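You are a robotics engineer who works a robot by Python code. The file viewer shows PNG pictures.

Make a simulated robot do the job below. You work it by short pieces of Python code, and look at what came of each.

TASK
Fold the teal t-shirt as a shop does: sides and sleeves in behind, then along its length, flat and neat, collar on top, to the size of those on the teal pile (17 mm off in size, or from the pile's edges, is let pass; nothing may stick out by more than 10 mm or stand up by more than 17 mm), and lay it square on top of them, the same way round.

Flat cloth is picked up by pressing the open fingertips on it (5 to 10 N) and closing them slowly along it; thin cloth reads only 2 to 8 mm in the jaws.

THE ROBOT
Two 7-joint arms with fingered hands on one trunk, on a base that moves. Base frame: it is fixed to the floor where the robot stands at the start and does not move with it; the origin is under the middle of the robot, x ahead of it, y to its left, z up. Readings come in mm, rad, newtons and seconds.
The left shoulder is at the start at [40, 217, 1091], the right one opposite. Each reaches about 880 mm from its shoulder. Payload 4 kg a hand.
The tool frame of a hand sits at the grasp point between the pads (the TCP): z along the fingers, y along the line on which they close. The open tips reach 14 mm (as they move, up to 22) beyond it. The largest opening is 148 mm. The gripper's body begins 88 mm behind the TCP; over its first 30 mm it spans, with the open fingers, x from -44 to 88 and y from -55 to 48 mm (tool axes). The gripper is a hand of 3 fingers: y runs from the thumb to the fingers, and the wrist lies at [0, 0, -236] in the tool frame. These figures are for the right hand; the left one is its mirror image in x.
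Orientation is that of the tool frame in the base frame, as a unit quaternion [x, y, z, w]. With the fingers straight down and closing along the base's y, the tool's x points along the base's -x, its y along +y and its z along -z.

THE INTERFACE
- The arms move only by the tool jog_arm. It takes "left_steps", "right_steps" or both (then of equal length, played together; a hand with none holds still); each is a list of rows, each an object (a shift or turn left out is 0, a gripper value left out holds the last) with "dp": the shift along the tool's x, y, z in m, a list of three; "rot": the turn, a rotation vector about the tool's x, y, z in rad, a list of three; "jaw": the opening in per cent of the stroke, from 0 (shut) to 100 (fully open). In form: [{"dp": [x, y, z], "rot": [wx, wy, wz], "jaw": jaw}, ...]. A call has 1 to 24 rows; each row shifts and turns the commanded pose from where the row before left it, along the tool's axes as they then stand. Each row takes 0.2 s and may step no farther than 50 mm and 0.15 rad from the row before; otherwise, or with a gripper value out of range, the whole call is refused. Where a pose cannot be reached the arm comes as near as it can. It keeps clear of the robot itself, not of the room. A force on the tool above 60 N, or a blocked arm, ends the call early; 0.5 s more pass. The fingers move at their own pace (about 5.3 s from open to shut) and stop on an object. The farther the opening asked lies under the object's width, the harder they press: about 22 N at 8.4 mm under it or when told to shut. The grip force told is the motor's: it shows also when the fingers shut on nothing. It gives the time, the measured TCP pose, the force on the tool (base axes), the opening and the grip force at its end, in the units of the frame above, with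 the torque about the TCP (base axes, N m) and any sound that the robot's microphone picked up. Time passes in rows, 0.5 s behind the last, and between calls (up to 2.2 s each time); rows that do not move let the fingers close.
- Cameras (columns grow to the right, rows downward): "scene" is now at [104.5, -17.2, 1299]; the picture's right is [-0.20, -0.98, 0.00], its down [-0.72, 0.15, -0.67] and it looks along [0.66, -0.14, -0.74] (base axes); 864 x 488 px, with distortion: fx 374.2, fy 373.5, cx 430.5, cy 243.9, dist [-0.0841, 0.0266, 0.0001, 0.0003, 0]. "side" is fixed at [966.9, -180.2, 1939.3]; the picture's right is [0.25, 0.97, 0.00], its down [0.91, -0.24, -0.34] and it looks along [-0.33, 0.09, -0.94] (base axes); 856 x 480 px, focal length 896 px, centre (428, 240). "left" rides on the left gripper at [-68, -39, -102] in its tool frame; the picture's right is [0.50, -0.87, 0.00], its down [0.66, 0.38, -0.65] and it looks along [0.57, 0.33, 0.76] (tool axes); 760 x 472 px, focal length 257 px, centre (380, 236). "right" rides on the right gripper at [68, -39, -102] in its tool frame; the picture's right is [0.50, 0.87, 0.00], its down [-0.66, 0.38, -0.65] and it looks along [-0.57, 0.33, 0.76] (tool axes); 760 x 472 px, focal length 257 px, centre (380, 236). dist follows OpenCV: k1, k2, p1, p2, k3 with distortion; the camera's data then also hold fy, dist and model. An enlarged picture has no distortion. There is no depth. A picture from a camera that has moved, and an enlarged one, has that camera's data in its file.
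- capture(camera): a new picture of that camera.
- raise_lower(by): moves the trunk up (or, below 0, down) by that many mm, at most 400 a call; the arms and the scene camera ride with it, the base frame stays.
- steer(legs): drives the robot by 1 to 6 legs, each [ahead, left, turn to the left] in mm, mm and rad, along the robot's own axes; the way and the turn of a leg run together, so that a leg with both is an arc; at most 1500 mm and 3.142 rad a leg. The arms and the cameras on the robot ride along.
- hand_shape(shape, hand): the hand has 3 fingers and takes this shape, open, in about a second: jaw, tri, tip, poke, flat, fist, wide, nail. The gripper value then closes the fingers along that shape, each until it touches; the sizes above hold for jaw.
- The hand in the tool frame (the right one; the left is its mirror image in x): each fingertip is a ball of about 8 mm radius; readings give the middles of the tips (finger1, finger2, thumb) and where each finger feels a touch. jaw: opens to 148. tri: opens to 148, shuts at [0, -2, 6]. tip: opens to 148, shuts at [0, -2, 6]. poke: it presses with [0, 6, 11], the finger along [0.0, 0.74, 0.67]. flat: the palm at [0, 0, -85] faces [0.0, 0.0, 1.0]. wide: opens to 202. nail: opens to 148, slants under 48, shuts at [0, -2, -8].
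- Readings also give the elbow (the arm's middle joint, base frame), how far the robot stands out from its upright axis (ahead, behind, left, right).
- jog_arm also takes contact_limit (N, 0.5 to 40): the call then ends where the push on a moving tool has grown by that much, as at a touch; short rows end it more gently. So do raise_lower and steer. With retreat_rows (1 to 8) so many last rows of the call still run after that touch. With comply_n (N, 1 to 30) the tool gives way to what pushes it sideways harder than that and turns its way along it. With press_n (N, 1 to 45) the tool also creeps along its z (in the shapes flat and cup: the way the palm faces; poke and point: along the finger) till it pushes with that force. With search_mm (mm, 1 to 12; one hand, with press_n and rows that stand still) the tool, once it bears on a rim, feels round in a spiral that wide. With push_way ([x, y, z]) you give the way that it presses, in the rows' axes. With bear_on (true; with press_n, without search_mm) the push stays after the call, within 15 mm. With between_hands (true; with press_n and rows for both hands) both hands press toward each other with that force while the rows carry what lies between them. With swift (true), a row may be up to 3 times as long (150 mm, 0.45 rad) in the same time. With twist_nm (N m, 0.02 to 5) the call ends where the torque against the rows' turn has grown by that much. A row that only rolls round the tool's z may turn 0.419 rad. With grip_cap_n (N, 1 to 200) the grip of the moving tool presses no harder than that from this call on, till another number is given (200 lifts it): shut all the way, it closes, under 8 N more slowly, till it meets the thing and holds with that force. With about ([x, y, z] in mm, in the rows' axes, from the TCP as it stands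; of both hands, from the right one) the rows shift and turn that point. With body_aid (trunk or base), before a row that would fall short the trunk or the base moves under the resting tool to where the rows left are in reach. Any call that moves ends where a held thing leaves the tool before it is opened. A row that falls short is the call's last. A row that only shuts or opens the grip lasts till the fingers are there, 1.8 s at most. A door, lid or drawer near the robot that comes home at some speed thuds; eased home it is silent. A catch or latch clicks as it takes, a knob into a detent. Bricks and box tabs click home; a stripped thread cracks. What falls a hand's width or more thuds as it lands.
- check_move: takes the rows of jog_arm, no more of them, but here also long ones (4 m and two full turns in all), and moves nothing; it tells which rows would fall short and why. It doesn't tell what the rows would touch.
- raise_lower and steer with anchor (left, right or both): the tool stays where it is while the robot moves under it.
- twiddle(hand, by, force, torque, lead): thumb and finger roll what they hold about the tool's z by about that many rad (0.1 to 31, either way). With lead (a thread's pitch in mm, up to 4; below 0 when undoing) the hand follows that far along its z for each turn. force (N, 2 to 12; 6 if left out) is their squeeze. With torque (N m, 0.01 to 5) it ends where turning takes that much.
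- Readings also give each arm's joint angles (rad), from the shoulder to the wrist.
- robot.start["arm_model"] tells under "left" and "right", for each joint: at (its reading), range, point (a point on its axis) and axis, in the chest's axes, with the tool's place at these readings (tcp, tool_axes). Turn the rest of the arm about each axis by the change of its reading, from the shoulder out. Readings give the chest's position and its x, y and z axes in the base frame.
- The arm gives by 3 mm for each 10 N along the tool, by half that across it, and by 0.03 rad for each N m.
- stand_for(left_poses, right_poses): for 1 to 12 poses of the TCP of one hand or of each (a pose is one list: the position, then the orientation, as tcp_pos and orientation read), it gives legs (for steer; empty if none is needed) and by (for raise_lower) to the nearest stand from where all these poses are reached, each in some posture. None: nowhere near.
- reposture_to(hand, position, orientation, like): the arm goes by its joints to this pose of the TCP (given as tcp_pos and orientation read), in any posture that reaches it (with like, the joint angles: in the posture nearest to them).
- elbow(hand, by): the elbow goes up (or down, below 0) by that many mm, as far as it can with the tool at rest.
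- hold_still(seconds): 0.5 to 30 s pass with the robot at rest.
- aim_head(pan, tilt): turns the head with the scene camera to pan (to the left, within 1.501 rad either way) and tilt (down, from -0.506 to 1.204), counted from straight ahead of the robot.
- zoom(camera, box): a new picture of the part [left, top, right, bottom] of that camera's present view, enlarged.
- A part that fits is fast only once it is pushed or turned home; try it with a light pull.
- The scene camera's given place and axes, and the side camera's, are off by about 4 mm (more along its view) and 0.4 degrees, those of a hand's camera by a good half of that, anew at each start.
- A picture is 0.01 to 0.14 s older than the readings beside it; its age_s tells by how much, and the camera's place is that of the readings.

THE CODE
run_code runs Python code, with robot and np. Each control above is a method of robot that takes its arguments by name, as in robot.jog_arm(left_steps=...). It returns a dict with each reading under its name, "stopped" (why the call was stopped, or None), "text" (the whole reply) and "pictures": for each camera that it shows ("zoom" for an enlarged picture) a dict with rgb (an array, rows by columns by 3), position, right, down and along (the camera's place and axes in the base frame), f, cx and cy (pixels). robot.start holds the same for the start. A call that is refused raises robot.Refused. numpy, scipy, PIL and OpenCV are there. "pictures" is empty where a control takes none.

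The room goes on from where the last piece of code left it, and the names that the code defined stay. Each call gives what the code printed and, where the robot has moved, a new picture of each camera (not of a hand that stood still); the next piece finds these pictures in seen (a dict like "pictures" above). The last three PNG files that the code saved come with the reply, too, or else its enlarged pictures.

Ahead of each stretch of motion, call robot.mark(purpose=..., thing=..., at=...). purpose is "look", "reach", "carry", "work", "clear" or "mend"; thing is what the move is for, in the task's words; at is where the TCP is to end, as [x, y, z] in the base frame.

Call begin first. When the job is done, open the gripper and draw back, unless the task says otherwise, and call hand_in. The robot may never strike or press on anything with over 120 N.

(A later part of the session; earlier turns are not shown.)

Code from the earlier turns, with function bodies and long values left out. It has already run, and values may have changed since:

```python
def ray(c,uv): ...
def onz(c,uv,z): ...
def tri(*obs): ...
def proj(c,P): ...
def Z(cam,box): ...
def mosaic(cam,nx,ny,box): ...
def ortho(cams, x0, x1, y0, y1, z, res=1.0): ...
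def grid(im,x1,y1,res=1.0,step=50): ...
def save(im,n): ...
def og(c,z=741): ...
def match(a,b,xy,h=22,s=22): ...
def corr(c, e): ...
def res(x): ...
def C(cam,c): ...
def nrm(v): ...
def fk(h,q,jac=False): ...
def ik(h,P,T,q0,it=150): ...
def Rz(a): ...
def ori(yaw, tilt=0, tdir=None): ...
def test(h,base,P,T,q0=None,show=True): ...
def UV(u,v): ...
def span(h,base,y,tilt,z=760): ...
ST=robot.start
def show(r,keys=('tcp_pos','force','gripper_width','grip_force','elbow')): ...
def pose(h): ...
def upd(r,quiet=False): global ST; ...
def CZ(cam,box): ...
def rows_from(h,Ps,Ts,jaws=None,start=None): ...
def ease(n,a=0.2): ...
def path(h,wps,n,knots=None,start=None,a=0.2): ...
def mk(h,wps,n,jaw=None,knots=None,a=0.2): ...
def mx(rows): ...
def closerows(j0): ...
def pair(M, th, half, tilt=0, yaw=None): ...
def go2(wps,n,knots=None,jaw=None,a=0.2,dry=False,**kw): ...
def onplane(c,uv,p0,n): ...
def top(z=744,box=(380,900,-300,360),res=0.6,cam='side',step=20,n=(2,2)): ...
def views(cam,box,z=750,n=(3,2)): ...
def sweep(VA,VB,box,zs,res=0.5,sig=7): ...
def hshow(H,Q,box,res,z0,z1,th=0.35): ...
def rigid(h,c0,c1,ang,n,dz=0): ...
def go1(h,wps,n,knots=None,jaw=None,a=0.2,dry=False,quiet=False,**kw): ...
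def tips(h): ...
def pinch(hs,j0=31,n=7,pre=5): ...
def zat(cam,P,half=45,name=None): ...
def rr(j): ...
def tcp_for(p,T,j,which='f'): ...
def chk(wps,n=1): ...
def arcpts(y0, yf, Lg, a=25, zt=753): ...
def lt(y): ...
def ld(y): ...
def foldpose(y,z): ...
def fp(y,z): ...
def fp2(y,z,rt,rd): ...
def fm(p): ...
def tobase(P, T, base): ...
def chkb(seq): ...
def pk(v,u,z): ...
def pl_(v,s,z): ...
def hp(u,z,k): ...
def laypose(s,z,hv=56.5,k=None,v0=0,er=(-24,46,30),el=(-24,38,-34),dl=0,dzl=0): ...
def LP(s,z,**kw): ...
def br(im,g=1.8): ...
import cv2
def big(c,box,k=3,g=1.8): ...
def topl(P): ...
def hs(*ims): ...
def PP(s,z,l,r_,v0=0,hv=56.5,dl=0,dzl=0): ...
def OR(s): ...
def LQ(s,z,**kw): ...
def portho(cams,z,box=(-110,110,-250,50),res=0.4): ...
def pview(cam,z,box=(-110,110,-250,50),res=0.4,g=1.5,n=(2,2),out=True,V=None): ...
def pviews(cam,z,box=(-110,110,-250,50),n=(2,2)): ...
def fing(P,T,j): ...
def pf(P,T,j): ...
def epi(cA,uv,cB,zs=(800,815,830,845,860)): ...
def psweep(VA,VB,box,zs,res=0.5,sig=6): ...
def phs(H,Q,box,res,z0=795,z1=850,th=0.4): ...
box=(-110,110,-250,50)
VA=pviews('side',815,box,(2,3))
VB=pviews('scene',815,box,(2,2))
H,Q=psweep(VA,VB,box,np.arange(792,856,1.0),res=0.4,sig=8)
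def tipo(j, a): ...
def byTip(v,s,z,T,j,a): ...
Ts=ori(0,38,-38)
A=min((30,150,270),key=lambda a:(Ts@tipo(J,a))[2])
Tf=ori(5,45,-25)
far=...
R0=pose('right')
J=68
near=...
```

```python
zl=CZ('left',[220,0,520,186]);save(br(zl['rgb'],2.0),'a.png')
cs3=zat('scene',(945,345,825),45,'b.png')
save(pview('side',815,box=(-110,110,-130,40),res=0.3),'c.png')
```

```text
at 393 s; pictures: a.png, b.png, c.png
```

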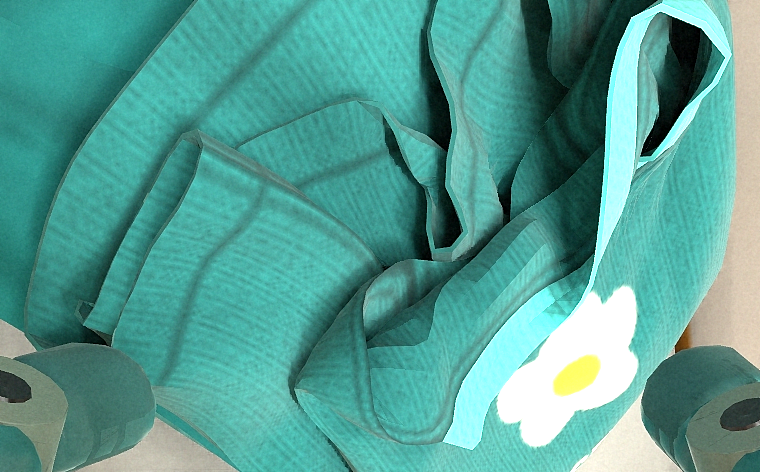

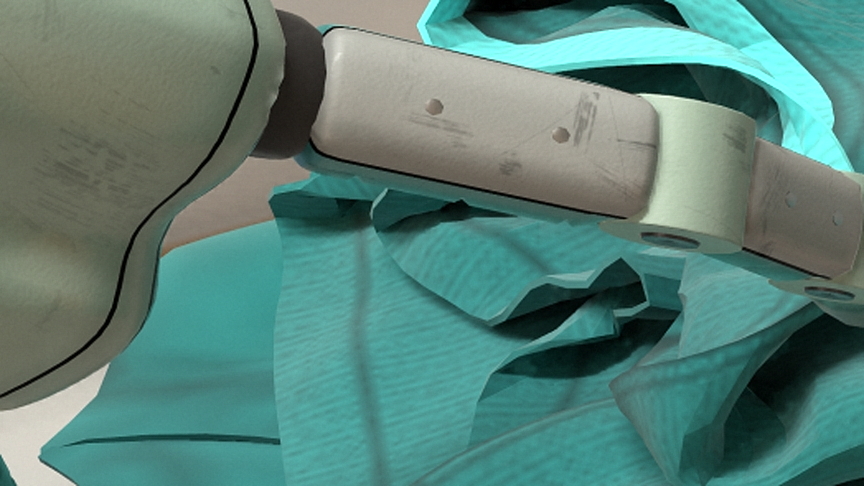

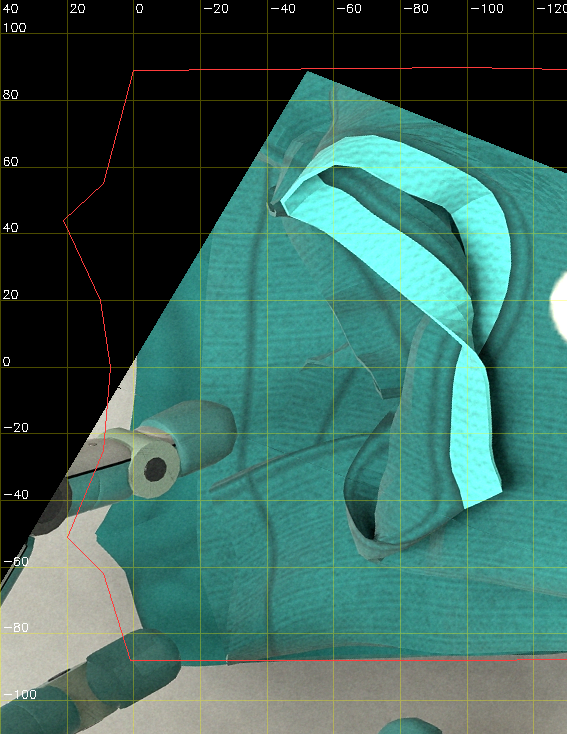

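```python
Tf=ori(0,42,-25)
w=[byTip(-20,-14,866,ori(0,40,-32),J,A),byTip(48,-18,866,Tf,J,A)]
robot.mark(purpose='reach',thing='teal t-shirt',at=[round(v) for v in w[-1][0]])
r=go1('left',w,9)
cs3=zat('scene',(950,340,825),50,'a.png')
zl=CZ('left',[230,90,510,290]);save(br(zl['rgb'],2.0),'b.png')
print([topl(p) for p in tips('left')],topl(zl['position']))
```

```text
t 395.4 stopped None
  left tcp_pos=[975.4, 336.5, 903.4] force=[-1.1, -2.5, 2.2] gripper_width=101.1 grip_force=0.0 elbow=[578.0, 531.0, 1075.0] q [1.51, 0.56, -1.46, 0.96, -2.05, 1.02, 0.34]
  right tcp_pos=[731.1, 90.2, 915.4] force=[1.0, -0.2, -1.7] gripper_width=36.3 grip_force=0.0 elbow=[469.0, -171.0, 1134.0] q [1.7, 0.38, -1.63, 1.63, -2.18, 1.45, 1.04]
  base [149.6, 218.8, -0.182] chest [154.0, 220.3, 1089.8] out [850.0, 280.0, 450.0, 390.0]
[array([ 48.2, -19.2, 866.1]), array([  26.3, -114.1,  896.1]), array([106.7, -65.9, 933.3])] [ 46.8  34.2 982.6]
at 395 s; pictures: scene, left, side, a.png, b.png
```

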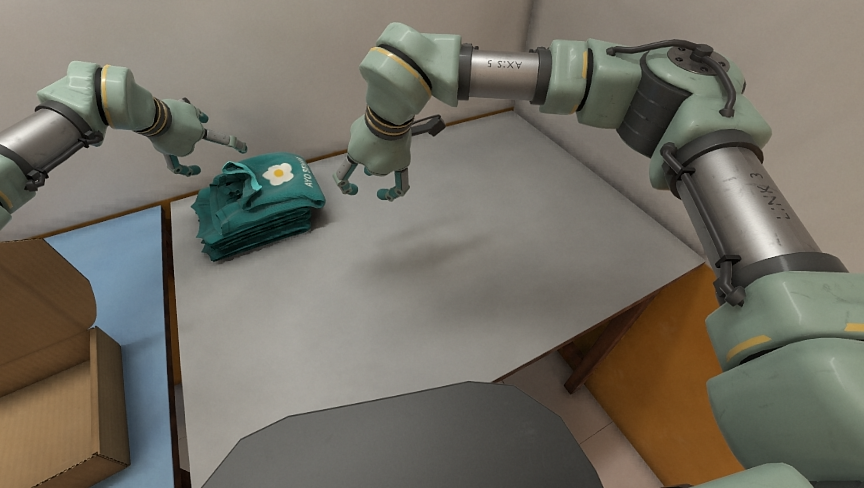

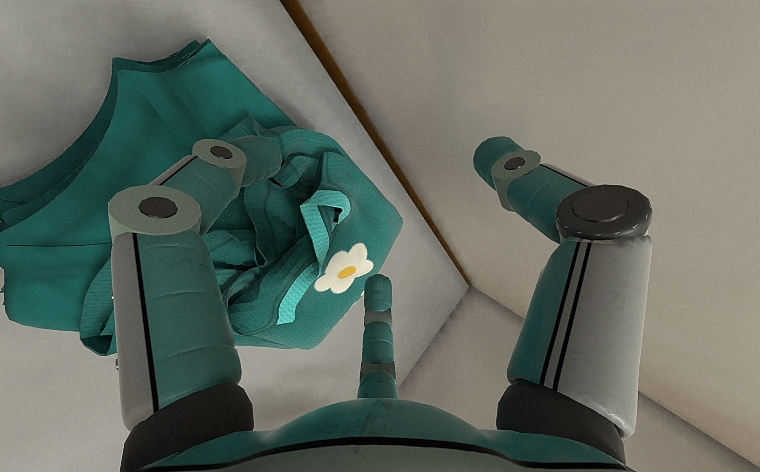

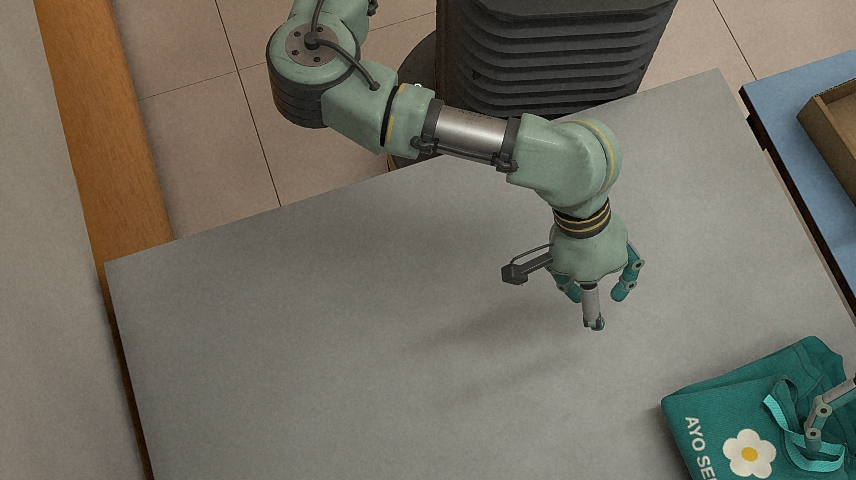

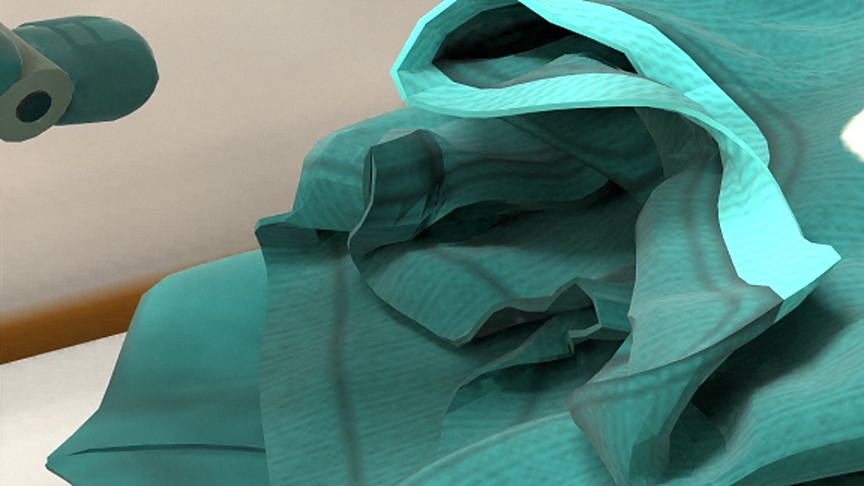

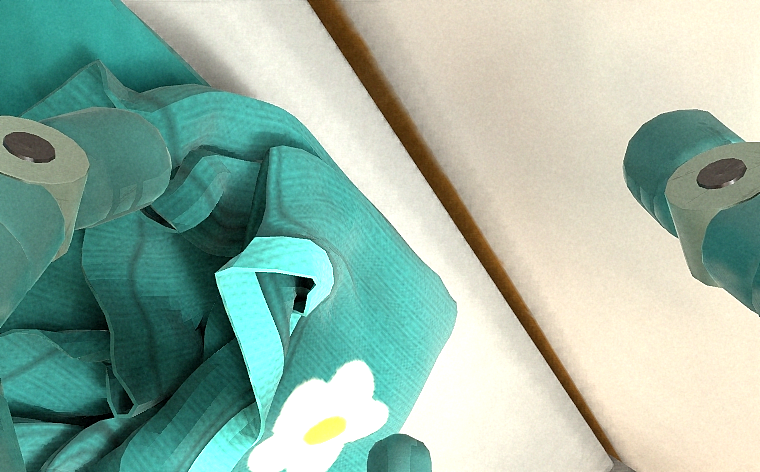

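```python
ov=br(zl['rgb'],2.0).copy()
pts={'A':(257,228),'B':(372,148),'C':(420,130),'D':(350,243),'E':(458,343),'F':(305,160),'G':(440,165),'H':(395,75),'I':(610,185)}
for k,uv in pts.items():
    L=[np.round(proj(zl,[onz(cs3,uv,z)])[0]).astype(int) for z in range(800,861,10)]
    for p,z in zip(L,range(800,861,10)):
        cv2.circle(ov,tuple(int(x) for x in p),2,(255,0,0),-1)
        if z%20==0: cv2.putText(ov,f'{k}{z-800}',(int(p[0])+3,int(p[1])),0,0.35,(255,255,0),1)
save(cv2.resize(ov[:,:480],None,fx=2,fy=2,interpolation=cv2.INTER_CUBIC),'a.png')
zl3=CZ('left',[240,110,350,230]);save(br(zl3['rgb'],2.4),'b.png')
```

```text
at 395 s; pictures: a.png, b.png
```

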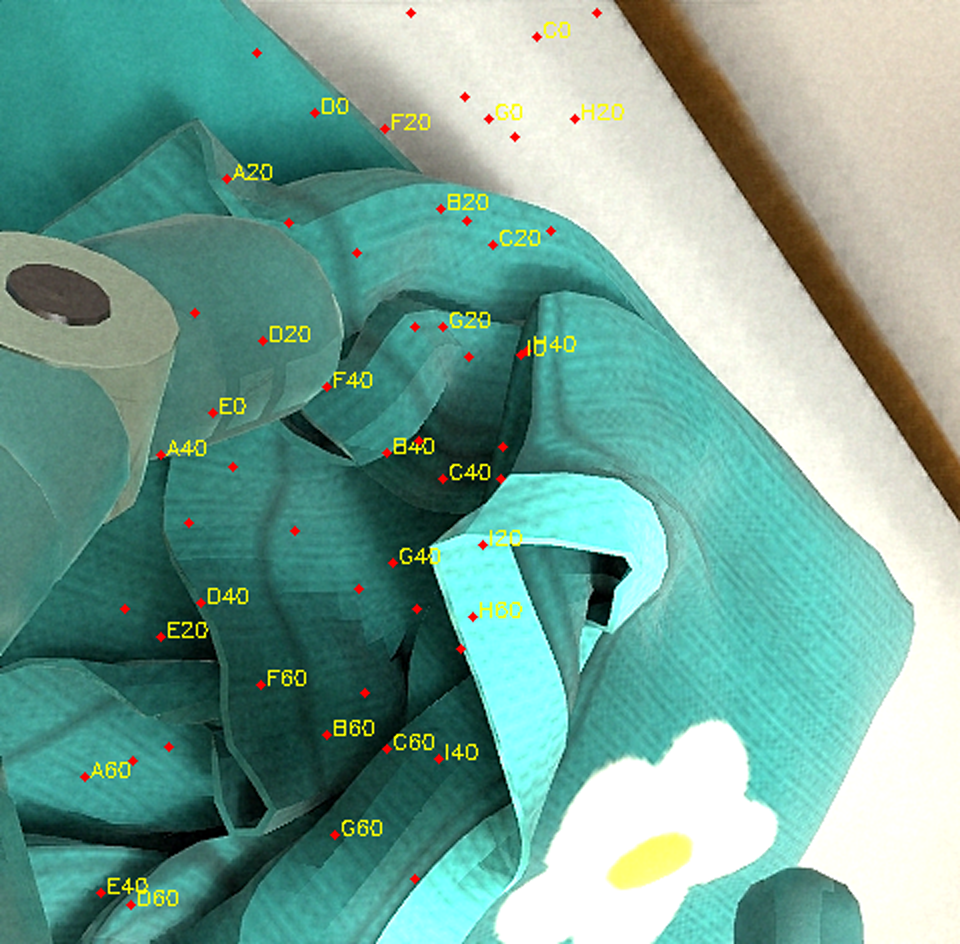

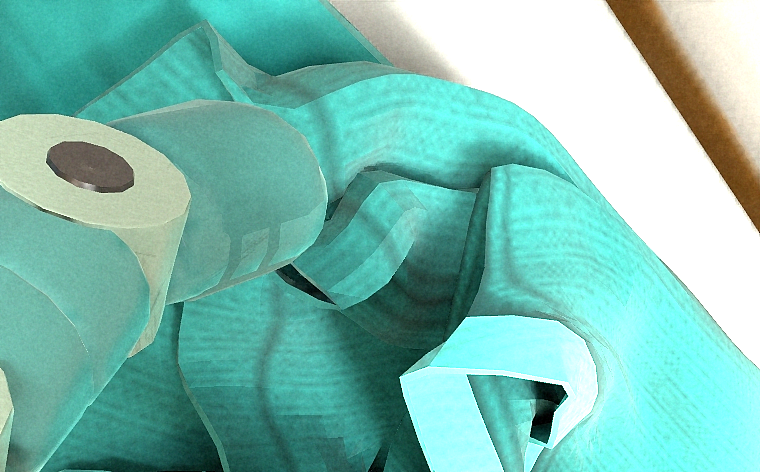

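```python
w=[byTip(12,-46,840,Tf,J,A),byTip(8,-65,821,Tf,J,A),byTip(40,-61,820,Tf,J,A),byTip(72,-54,820,Tf,J,A),byTip(74,-24,822,Tf,J,A),byTip(62,4,850,Tf,J,A)]
robot.mark(purpose='work',thing='teal t-shirt',at=[round(v) for v in w[3][0]])
r=go1('left',w,24,knots=[0,0.17,0.32,0.49,0.68,0.85,1],a=0.12)
cs3=zat('scene',(935,340,825),65,'a.png')
zl=CZ('left',[230,90,510,330]);save(br(zl['rgb'],2.0),'b.png')
print([topl(p) for p in tips('left')],topl(zl['position']))
```

```text
t 401.4 stopped None
  left tcp_pos=[985.0, 361.1, 886.5] force=[-0.4, -2.3, 1.6] gripper_width=101.1 grip_force=0.1 elbow=[577.0, 532.0, 1065.0] q [1.48, 0.56, -1.43, 0.87, -2.02, 1.0, 0.25]
  right tcp_pos=[731.2, 90.3, 915.3] force=[1.1, -0.6, -1.6] gripper_width=36.3 grip_force=0.0 elbow=[469.0, -171.0, 1134.0] q [1.7, 0.38, -1.63, 1.63, -2.18, 1.45, 1.04]
  base [149.6, 218.8, -0.182] chest [154.0, 220.3, 1089.8] out [860.0, 280.0, 450.0, 390.0]
[array([ 60.5,   4.2, 849.4]), array([ 39.2, -91. , 878.8]), array([119.1, -42.4, 916.5])] [ 58.4  56.9 966.2]
at 401 s; pictures: scene, left, side, a.png, b.png
```

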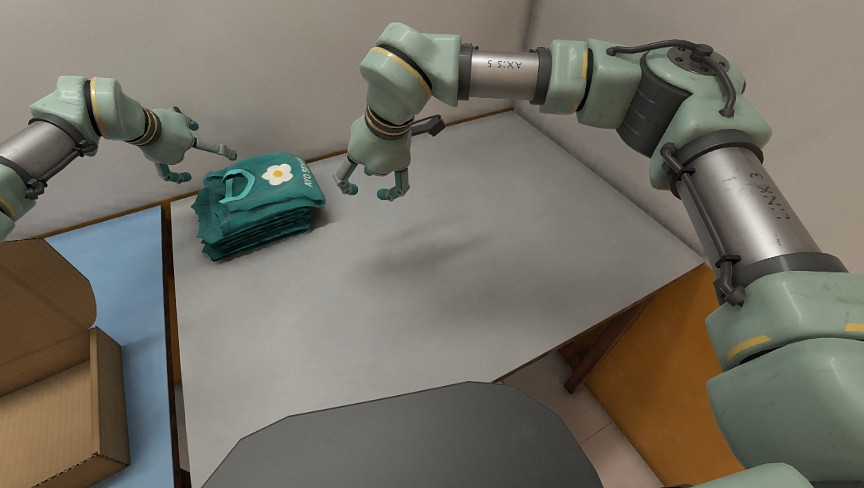

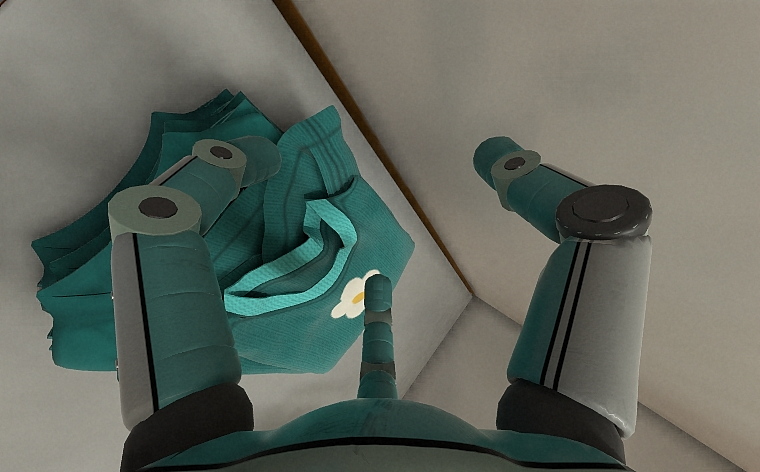

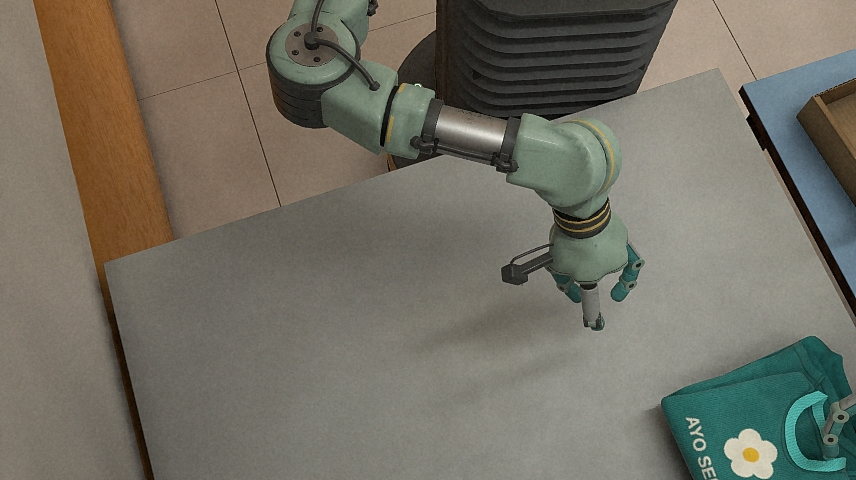

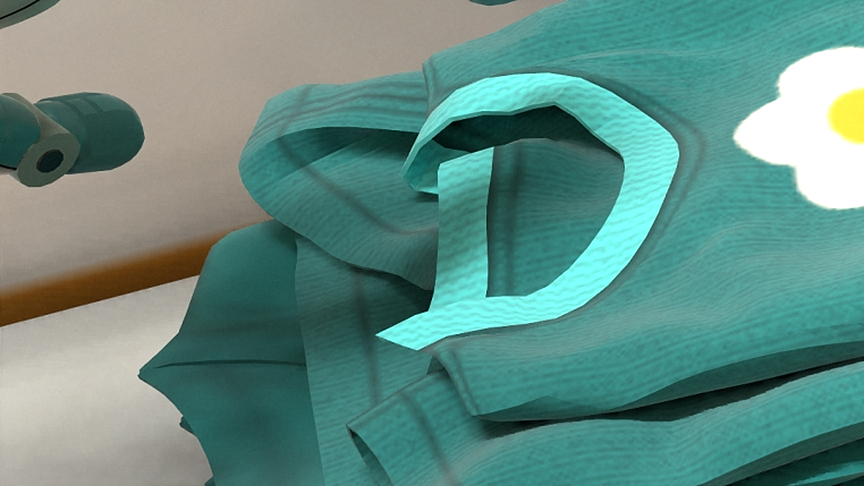

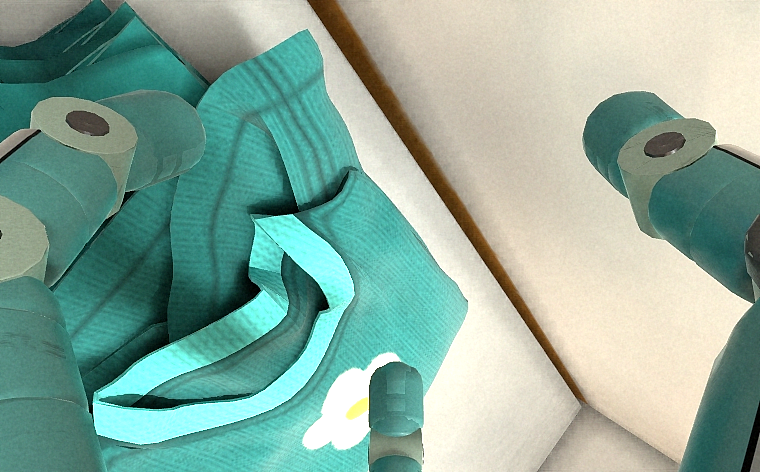

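```python
cs2=zat('scene',(915,290,810),110,'a.png')
def epiov(cA,pts,cB,g=2.0,zr_=range(800,861,10),crop=None,k=1.6):
    ov=cv2.resize(br(cB['rgb'],g),None,fx=k,fy=k,interpolation=cv2.INTER_CUBIC)
    for kk,uv in pts.items():
        for z in zr_:
            p=np.round(proj(cB,[onz(cA,uv,z)])[0]*k).astype(int)
            cv2.circle(ov,(int(p[0]),int(p[1])),2,(255,0,0),-1)
            if z%20==0: cv2.putText(ov,f'{kk}{z-800}',(int(p[0])+3,int(p[1])),0,0.4,(255,255,0),1)
    return ov
save(epiov(cs3,{'A':(268,100),'B':(240,165),'C':(425,65),'D':(405,178),'E':(378,336),'F':(330,128),'G':(435,290),'H':(478,417)},zl),'b.png')
save(pview('side',820,box=(-110,110,-250,40),res=0.4),'c.png')
```

```text
at 401 s; pictures: a.png, b.png, c.png
```

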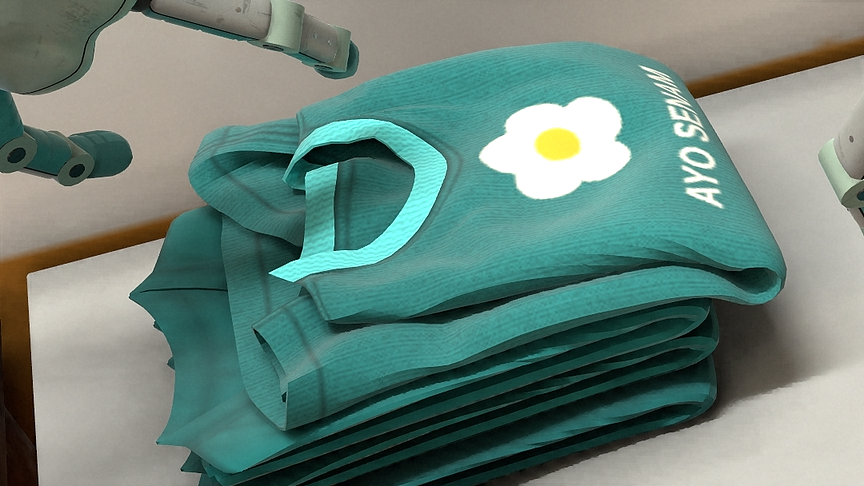

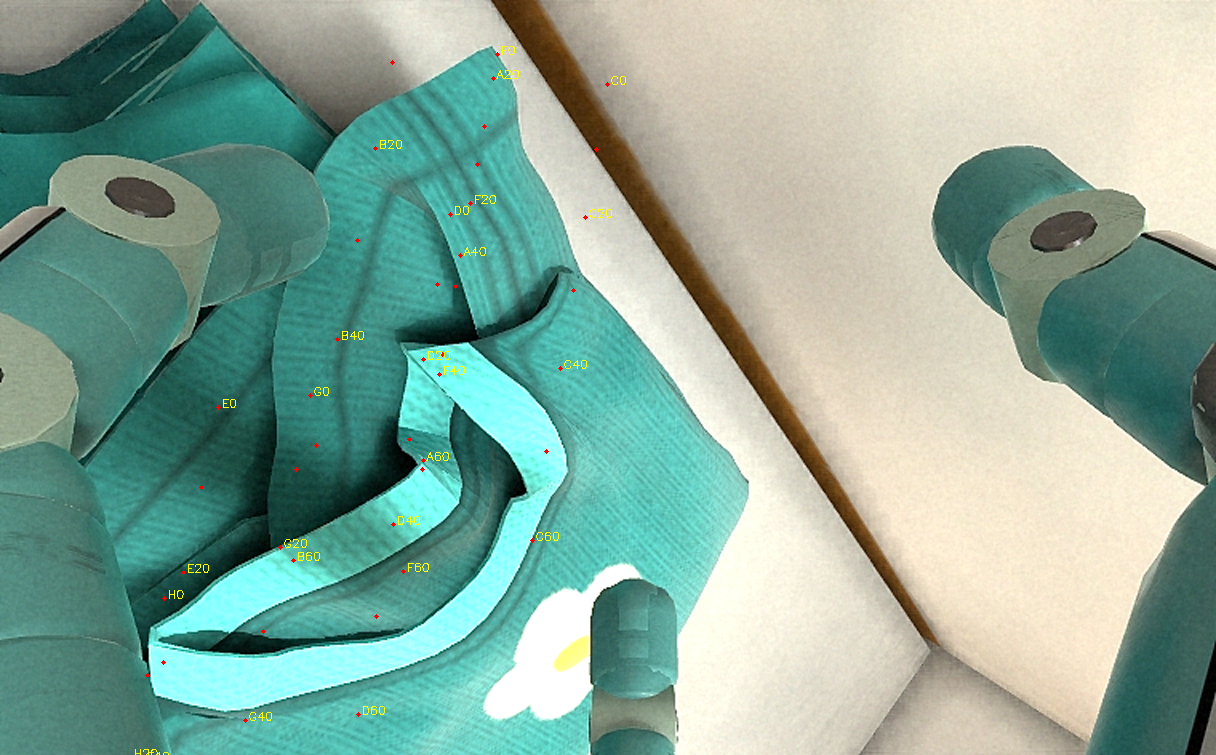

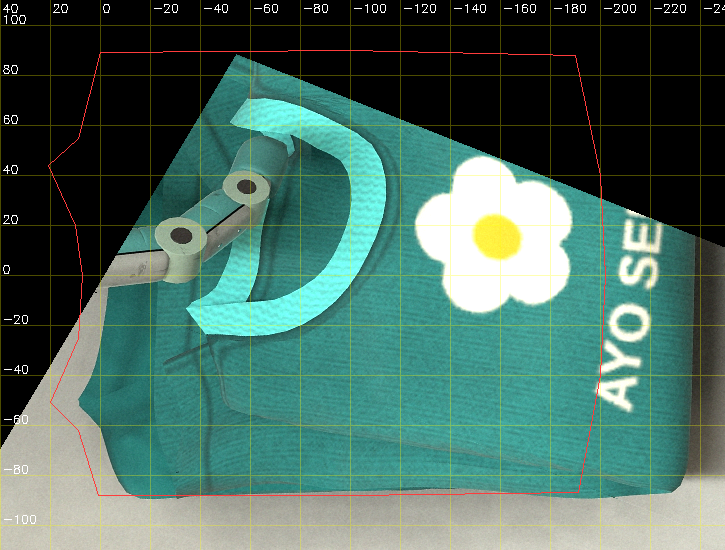

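```python
for k,uv,z in [('A',(268,100),817),('B',(240,165),818),('C',(425,65),838),('D',(405,178),819),('E',(378,336),837),('G',(435,290),820)]:
    print(k,topl(onz(cs3,uv,z)))
cd3=zat('side',(900,335,825),60,'a.png')
B3=(141,219,-40,0)
def chkL(ws,base=B3): 
    R0=pose('right')
    rows=rows_from('left',*zip(*[tobase(*w,base) for w in ws]))
    return robot.check_move(left_steps=rows)['text'].split('\n')[0][:260]
Tq=ori(-5,36,-40)
flap=[byTip(122,-15,850,Tq,J,A),byTip(130,-36,821,Tq,J,A),byTip(95,-38,824,Tq,J,A),byTip(58,-40,824,Tq,J,A),byTip(52,-34,850,Tq,J,A)]
print(chkL([pose('left')]+flap))
for w in (flap[1],flap[3]): print(np.round(w[0]),[topl(w[0]+w[1]@tipo(J,a)) for a in (30,150,270)])
Td=ori(-83,18,-83)
drag=[(tcp_for(pl_(21,-72,850),Td,81),Td),(tcp_for(pl_(21,-72,826),Td,81),Td),(tcp_for(pl_(0,-10,826),Td,81),Td)]
print(chkL([pose('left')]+flap+drag))
for w in drag[1:]: print(np.round(w[0]),[topl(w[0]+w[1]@tipo(81,a)) for a in (30,150,270)])
```

```text
A [115.3 -25.9 817. ]
B [ 87.5 -16.  818. ]
C [ 77.3 -67.4 838. ]
D [ 59.8 -52.5 819. ]
E [-27.2 -40.2 837. ]
G [  8.1 -52.  820. ]
every row is in reach
[1058.  329.  857.] [array([ 101.4, -127. ,  855.2]), array([130., -36., 821.]), array([192.2, -89.7, 880.3])]
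[987. 316. 860.] [array([  29.4, -131. ,  858.2]), array([ 58., -40., 824.]), array([120.2, -93.7, 883.3])]
every row is in reach
[944. 294. 842.] [array([-38.1, -72. , 826. ]), array([ 80.1, -72. , 826. ]), array([  21. , -169.4,  857.6])]
[915. 353. 842.] [array([-59.1, -10. , 826. ]), array([ 59.1, -10. , 826. ]), array([   0. , -107.4,  857.6])]
at 401 s; pictures: scene, side, a.png
```

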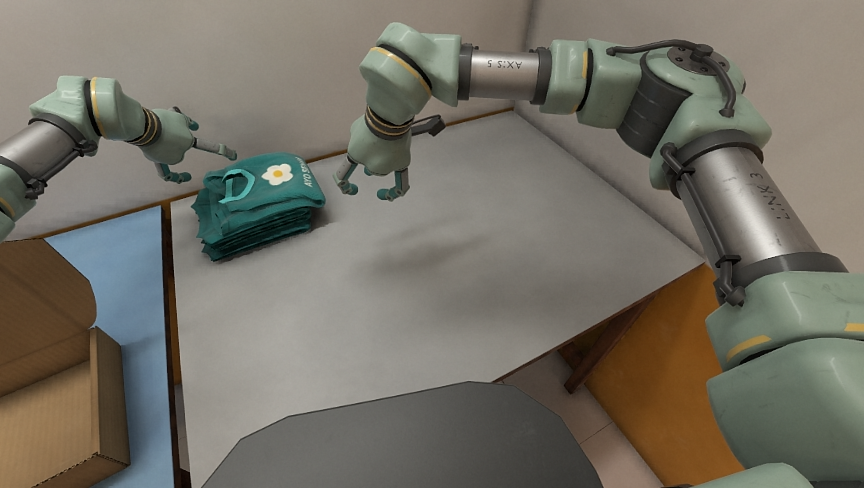

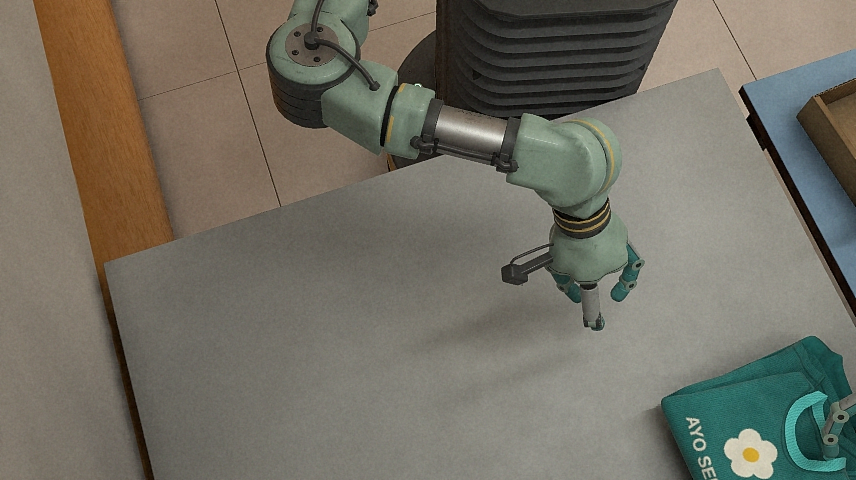

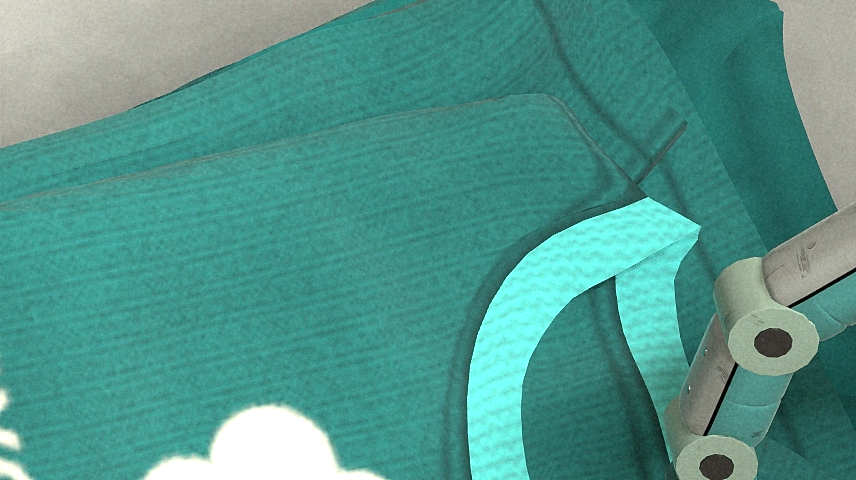

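```python
cx,cy,ch=ST['robot x, y, heading']
tx,ty,th=139,217,np.radians(-40)
turn=th-ch
leg=Rz(-np.degrees(ch+turn/2))@np.array([tx-cx,ty-cy,0])*((turn/2)/np.sin(turn/2))
robot.mark(purpose='reach',thing='teal t-shirt',at=[round(v) for v in flap[1][0]])
r=upd(robot.steer(legs=[[float(leg[0]),float(leg[1]),float(turn)]],anchor='left'))
if ST['stopped'] is None:
    r=upd(robot.aim_head(pan=0.86,tilt=0.66),True)
    cs2=zat('scene',(915,290,810),110,'a.png')
print(ST['robot x, y, heading'],ST['stopped'],ST['head pan, tilt'])
```

```text
t 410.6 stopped None
  left tcp_pos=[983.5, 368.3, 885.9] force=[-1.8, -2.2, 0.9] gripper_width=101.1 grip_force=0.1 elbow=[598.0, 582.0, 1079.0] q [1.38, 1.42, -1.42, 1.4, -2.08, 0.96, 0.52]
  right tcp_pos=[583.7, -177.7, 914.9] force=[0.5, -0.5, -0.8] gripper_width=36.3 grip_force=0.1 elbow=[227.0, -279.0, 1133.0] q [1.7, 0.39, -1.63, 1.63, -2.17, 1.45, 1.04]
  base [136.4, 219.5, -0.697] chest [142.4, 218.2, 1090.0] out [650.0, 280.0, 740.0, 390.0]
[136.4, 219.5, -0.697] None [0.86, 0.661]
at 412 s; pictures: scene, right, left, side, a.png
```

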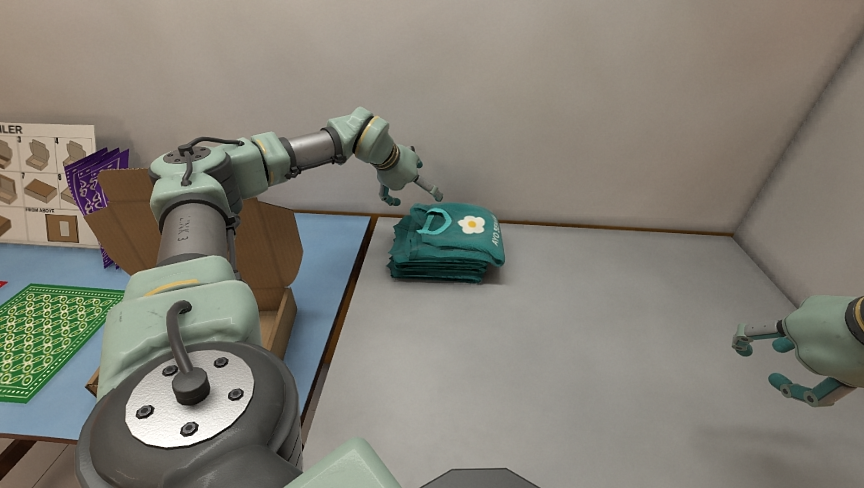

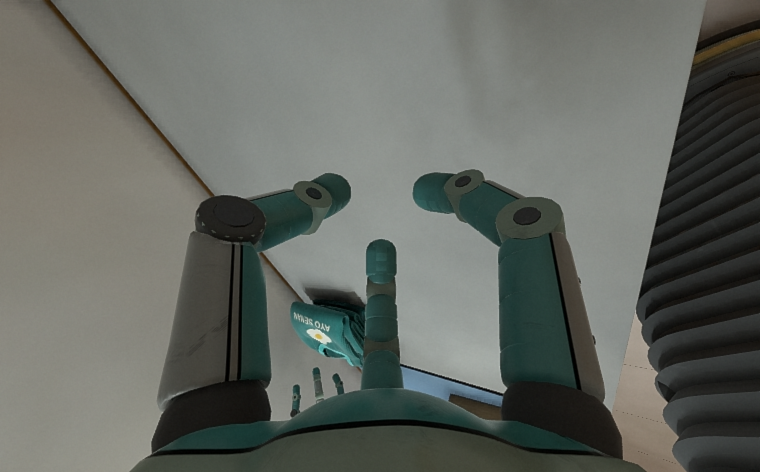

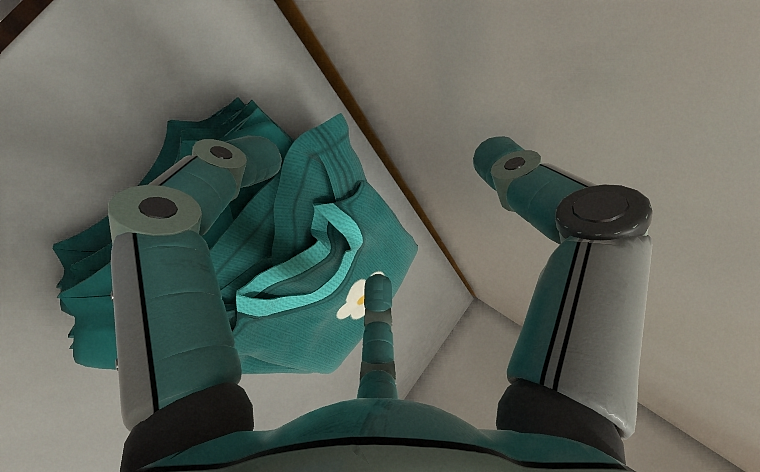

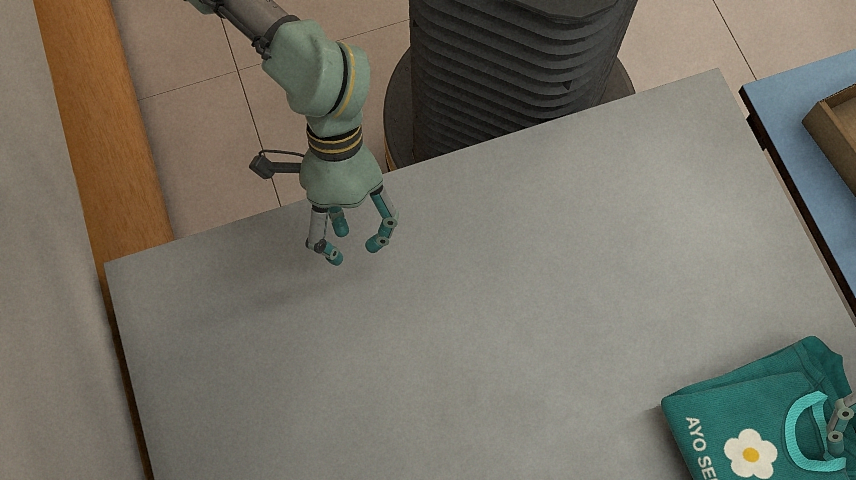

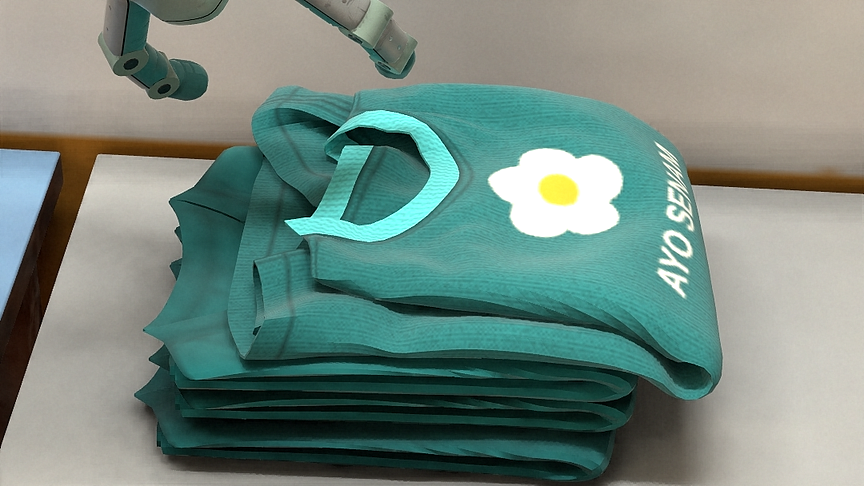

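```python
for nm,uv in [('tip near',(143,331)),('tip far',(169,201)),('sh near',(185,378)),('sh far',(228,148))]: print(nm,topl(onz(cs2,uv,797)))
cs3=zat('scene',(975,350,825),40,'a.png')
zl=CZ('left',[250,95,420,235]);save(br(zl['rgb'],2.0),'b.png')
```

```text
tip near [-59.3  23.5 797. ]
tip far [ 38.8  23.5 797. ]
sh near [-89.7   1.6 797. ]
sh far [ 85.6  -0.7 797. ]
at 412 s; pictures: a.png, b.png
```

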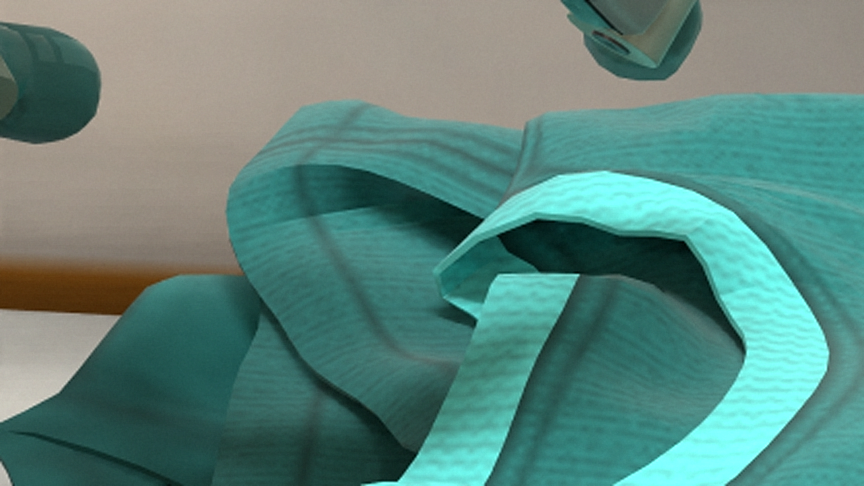

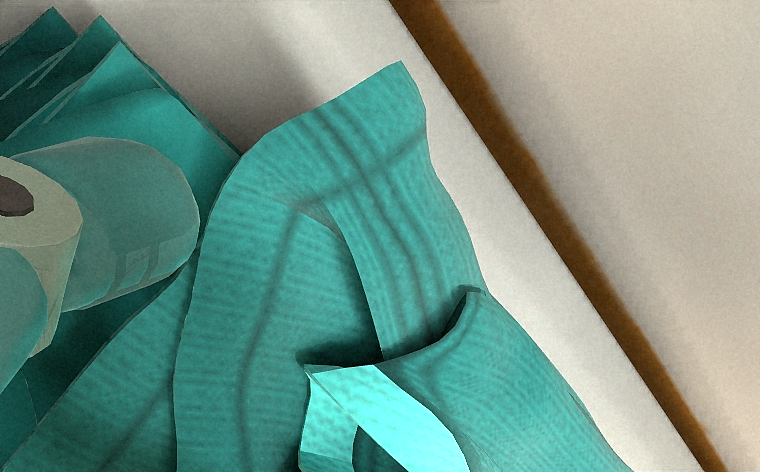

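```python
flap=[byTip(122,-8,846,Tq,J,A),byTip(131,-35,818,Tq,J,A),byTip(112,-37,819,Tq,J,A),byTip(90,-37,824,Tq,J,A),byTip(58,-35,824,Tq,J,A),byTip(48,-18,856,Tq,J,A)]
robot.mark(purpose='work',thing='teal t-shirt',at=[round(v) for v in flap[4][0]])
r=go1('left',flap,24,knots=[0,0.24,0.40,0.51,0.64,0.84,1],a=0.12)
if r:
    cs3=zat('scene',(945,345,825),60,'a.png')
    zl=CZ('left',[230,70,510,330]);save(br(zl['rgb'],2.0),'b.png')
```

```text
(np.float64(14.5), np.float64(0.039)) left hand would fall short: row 9 (row 9: the arm is stretched; short by 7.0 mm and 0.0 rad; another posture of the arm reaches the last pose; with body_aid the robot looks for a place from which the rows are in reach)
left fingertips at the last pose, as now bent (base frame): [[961.0, 380.0, 856.0], [944.0, 286.0, 890.0], [1028.0, 335.0, 915.0]]
at 412 s; pictures: scene, side
```

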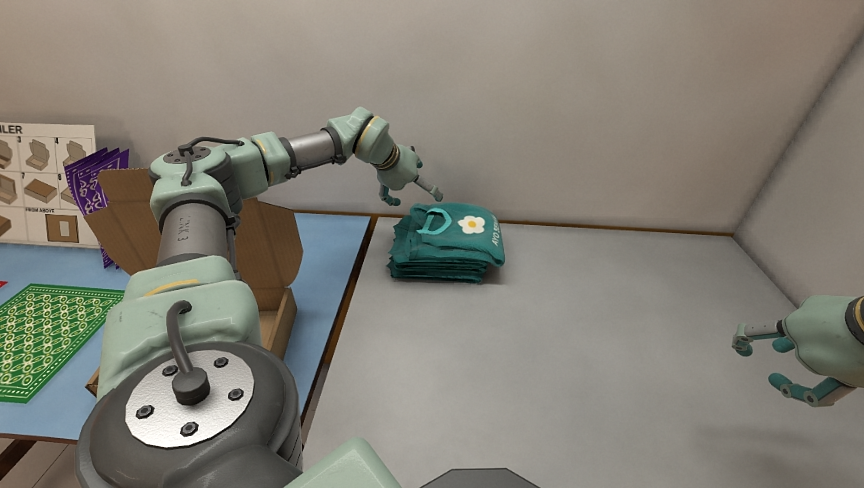

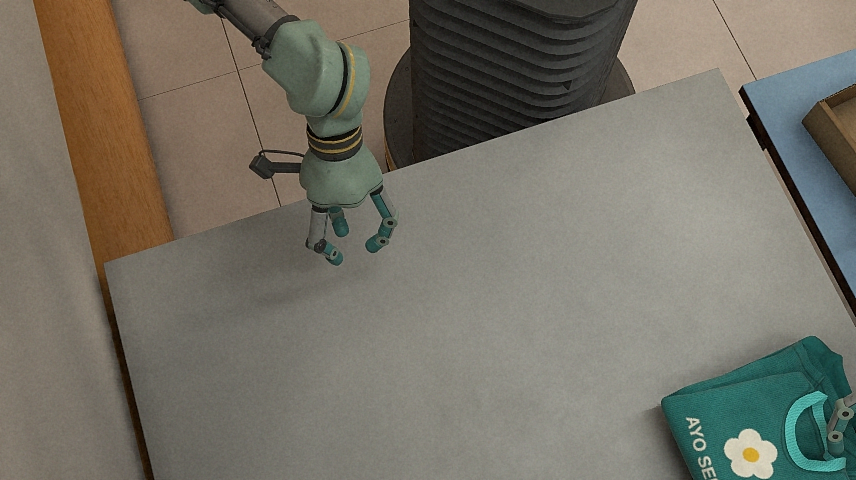

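```python
Tq1=ori(-5,43,-33)
flap=[byTip(120,-8,846,Tq1,J,A),byTip(130,-35,818,Tq1,J,A),byTip(112,-37,819,Tq1,J,A),byTip(90,-37,824,ori(-6,39,-37),J,A),byTip(58,-35,824,ori(-10,34,-44),J,A),byTip(48,-18,856,ori(-14,32,-48),J,A)]
r=go1('left',flap,24,knots=[0,0.24,0.40,0.51,0.64,0.84,1],a=0.12)
if r:
    cs3=zat('scene',(945,345,825),60,'a.png')
    zl=CZ('left',[230,70,510,330]);save(br(zl['rgb'],2.0),'b.png')
```

```text
t 417.7 stopped None
  left tcp_pos=[969.5, 333.0, 888.7] force=[-1.6, -0.8, 1.1] gripper_width=102.0 grip_force=0.0 elbow=[625.0, 541.0, 1082.0] q [1.46, 1.29, -1.4, 1.12, -1.79, 1.27, -0.11]
  right tcp_pos=[583.4, -177.6, 915.0] force=[0.3, -1.1, -0.6] gripper_width=36.3 grip_force=0.1 elbow=[227.0, -279.0, 1133.0] q [1.7, 0.39, -1.63, 1.63, -2.17, 1.45, 1.04]
  base [136.4, 219.5, -0.697] chest [142.3, 218.1, 1090.0] out [650.0, 280.0, 740.0, 390.0]
at 418 s; pictures: scene, left, side, a.png, b.png
```

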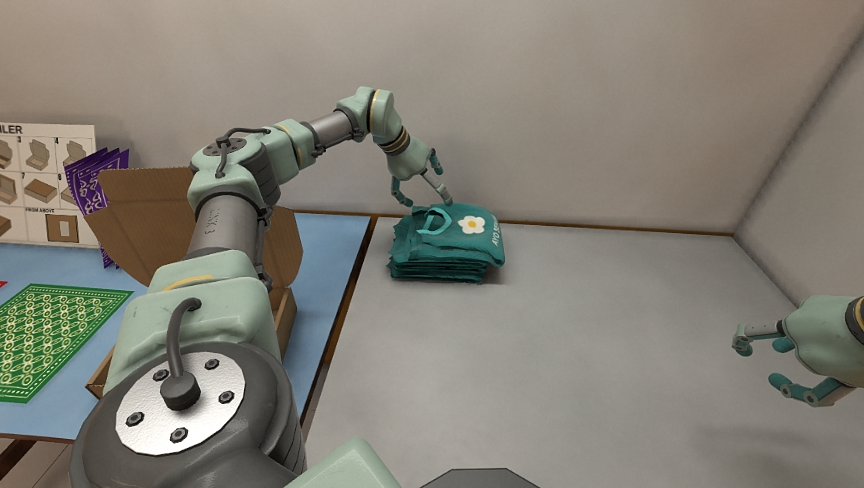

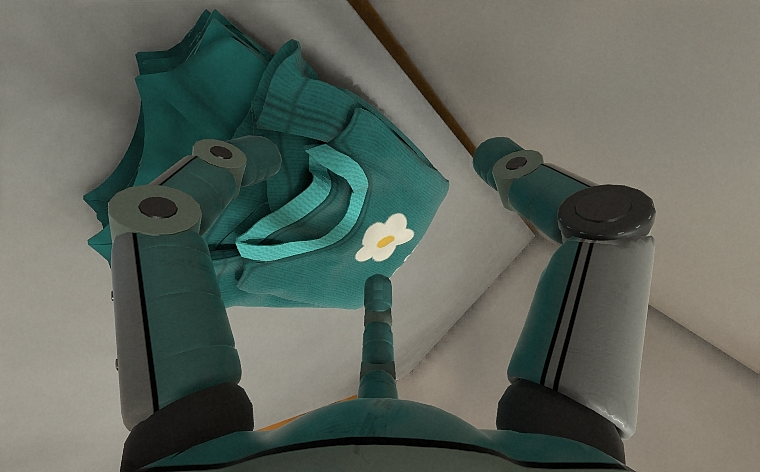

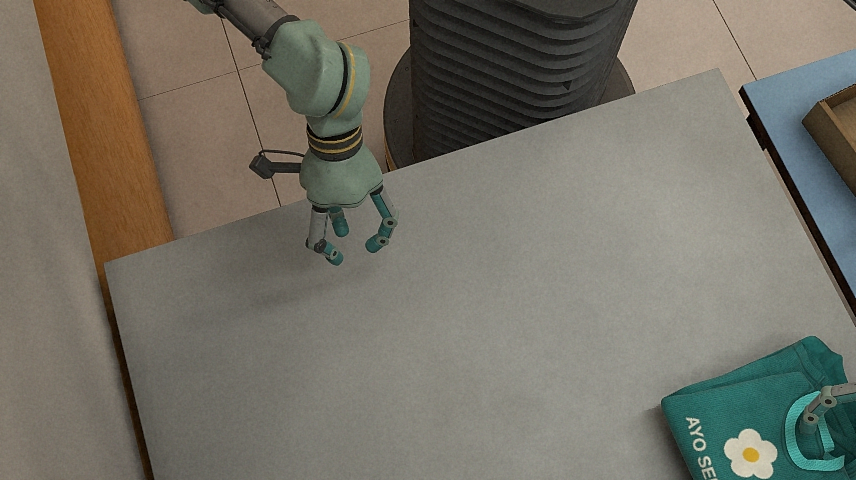

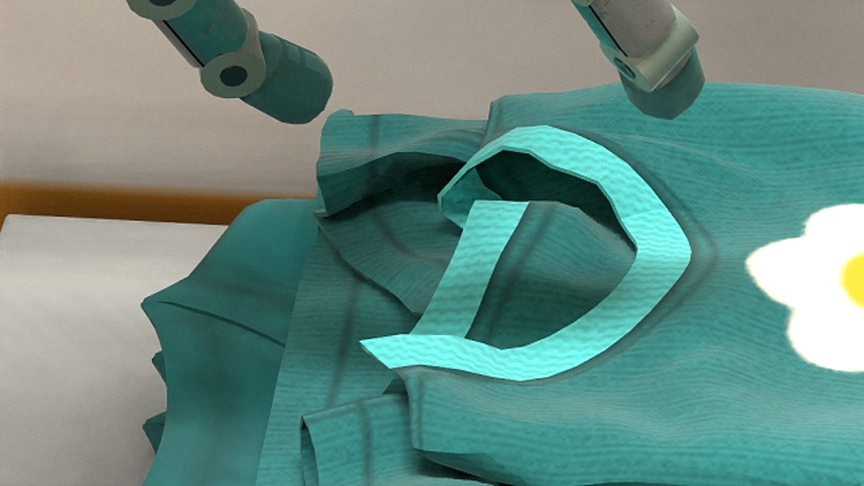

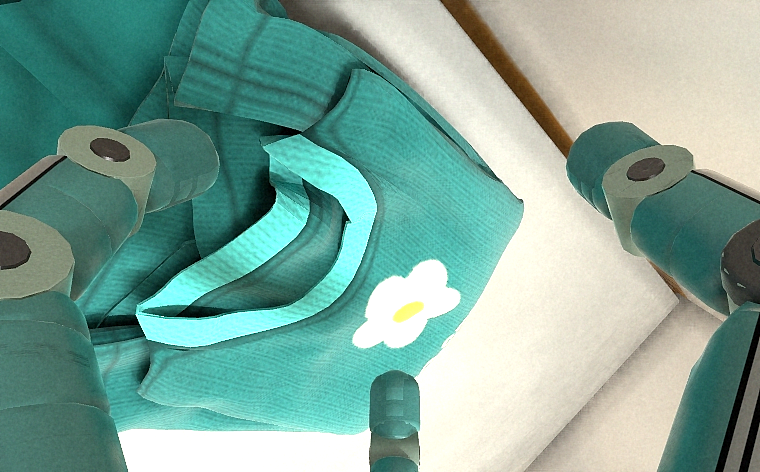

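```python
zl=CZ('left',[200,10,520,320]);
save(epiov(cs3,{'A':(340,112),'B':(318,178),'C':(495,100),'D':(440,200),'E':(360,342),'F':(430,152),'G':(415,452),'H':(540,127),'I':(690,252),'K':(620,83),'L':(302,418),'M':(478,200)},zl),'b.png')
VA=pviews('side',815,box,(2,3));VB=pviews('scene',815,box,(2,2));VL=pviews('left',815,box,(2,2))
H,Q=psweep(VA,VB,box,np.arange(792,856,1.0),res=0.4,sig=8)
H2,Q2=psweep(VL,VB,box,np.arange(792,856,1.0),res=0.4,sig=8)
save(hs(phs(H,Q,box,0.4),phs(H2,Q2,box,0.4)),'a.png')
save(hs(pview('left',825,V=VL,g=2),pview('scene',825,V=VB)),'c.png')
```

```text
at 418 s; pictures: b.png, a.png, c.png
```

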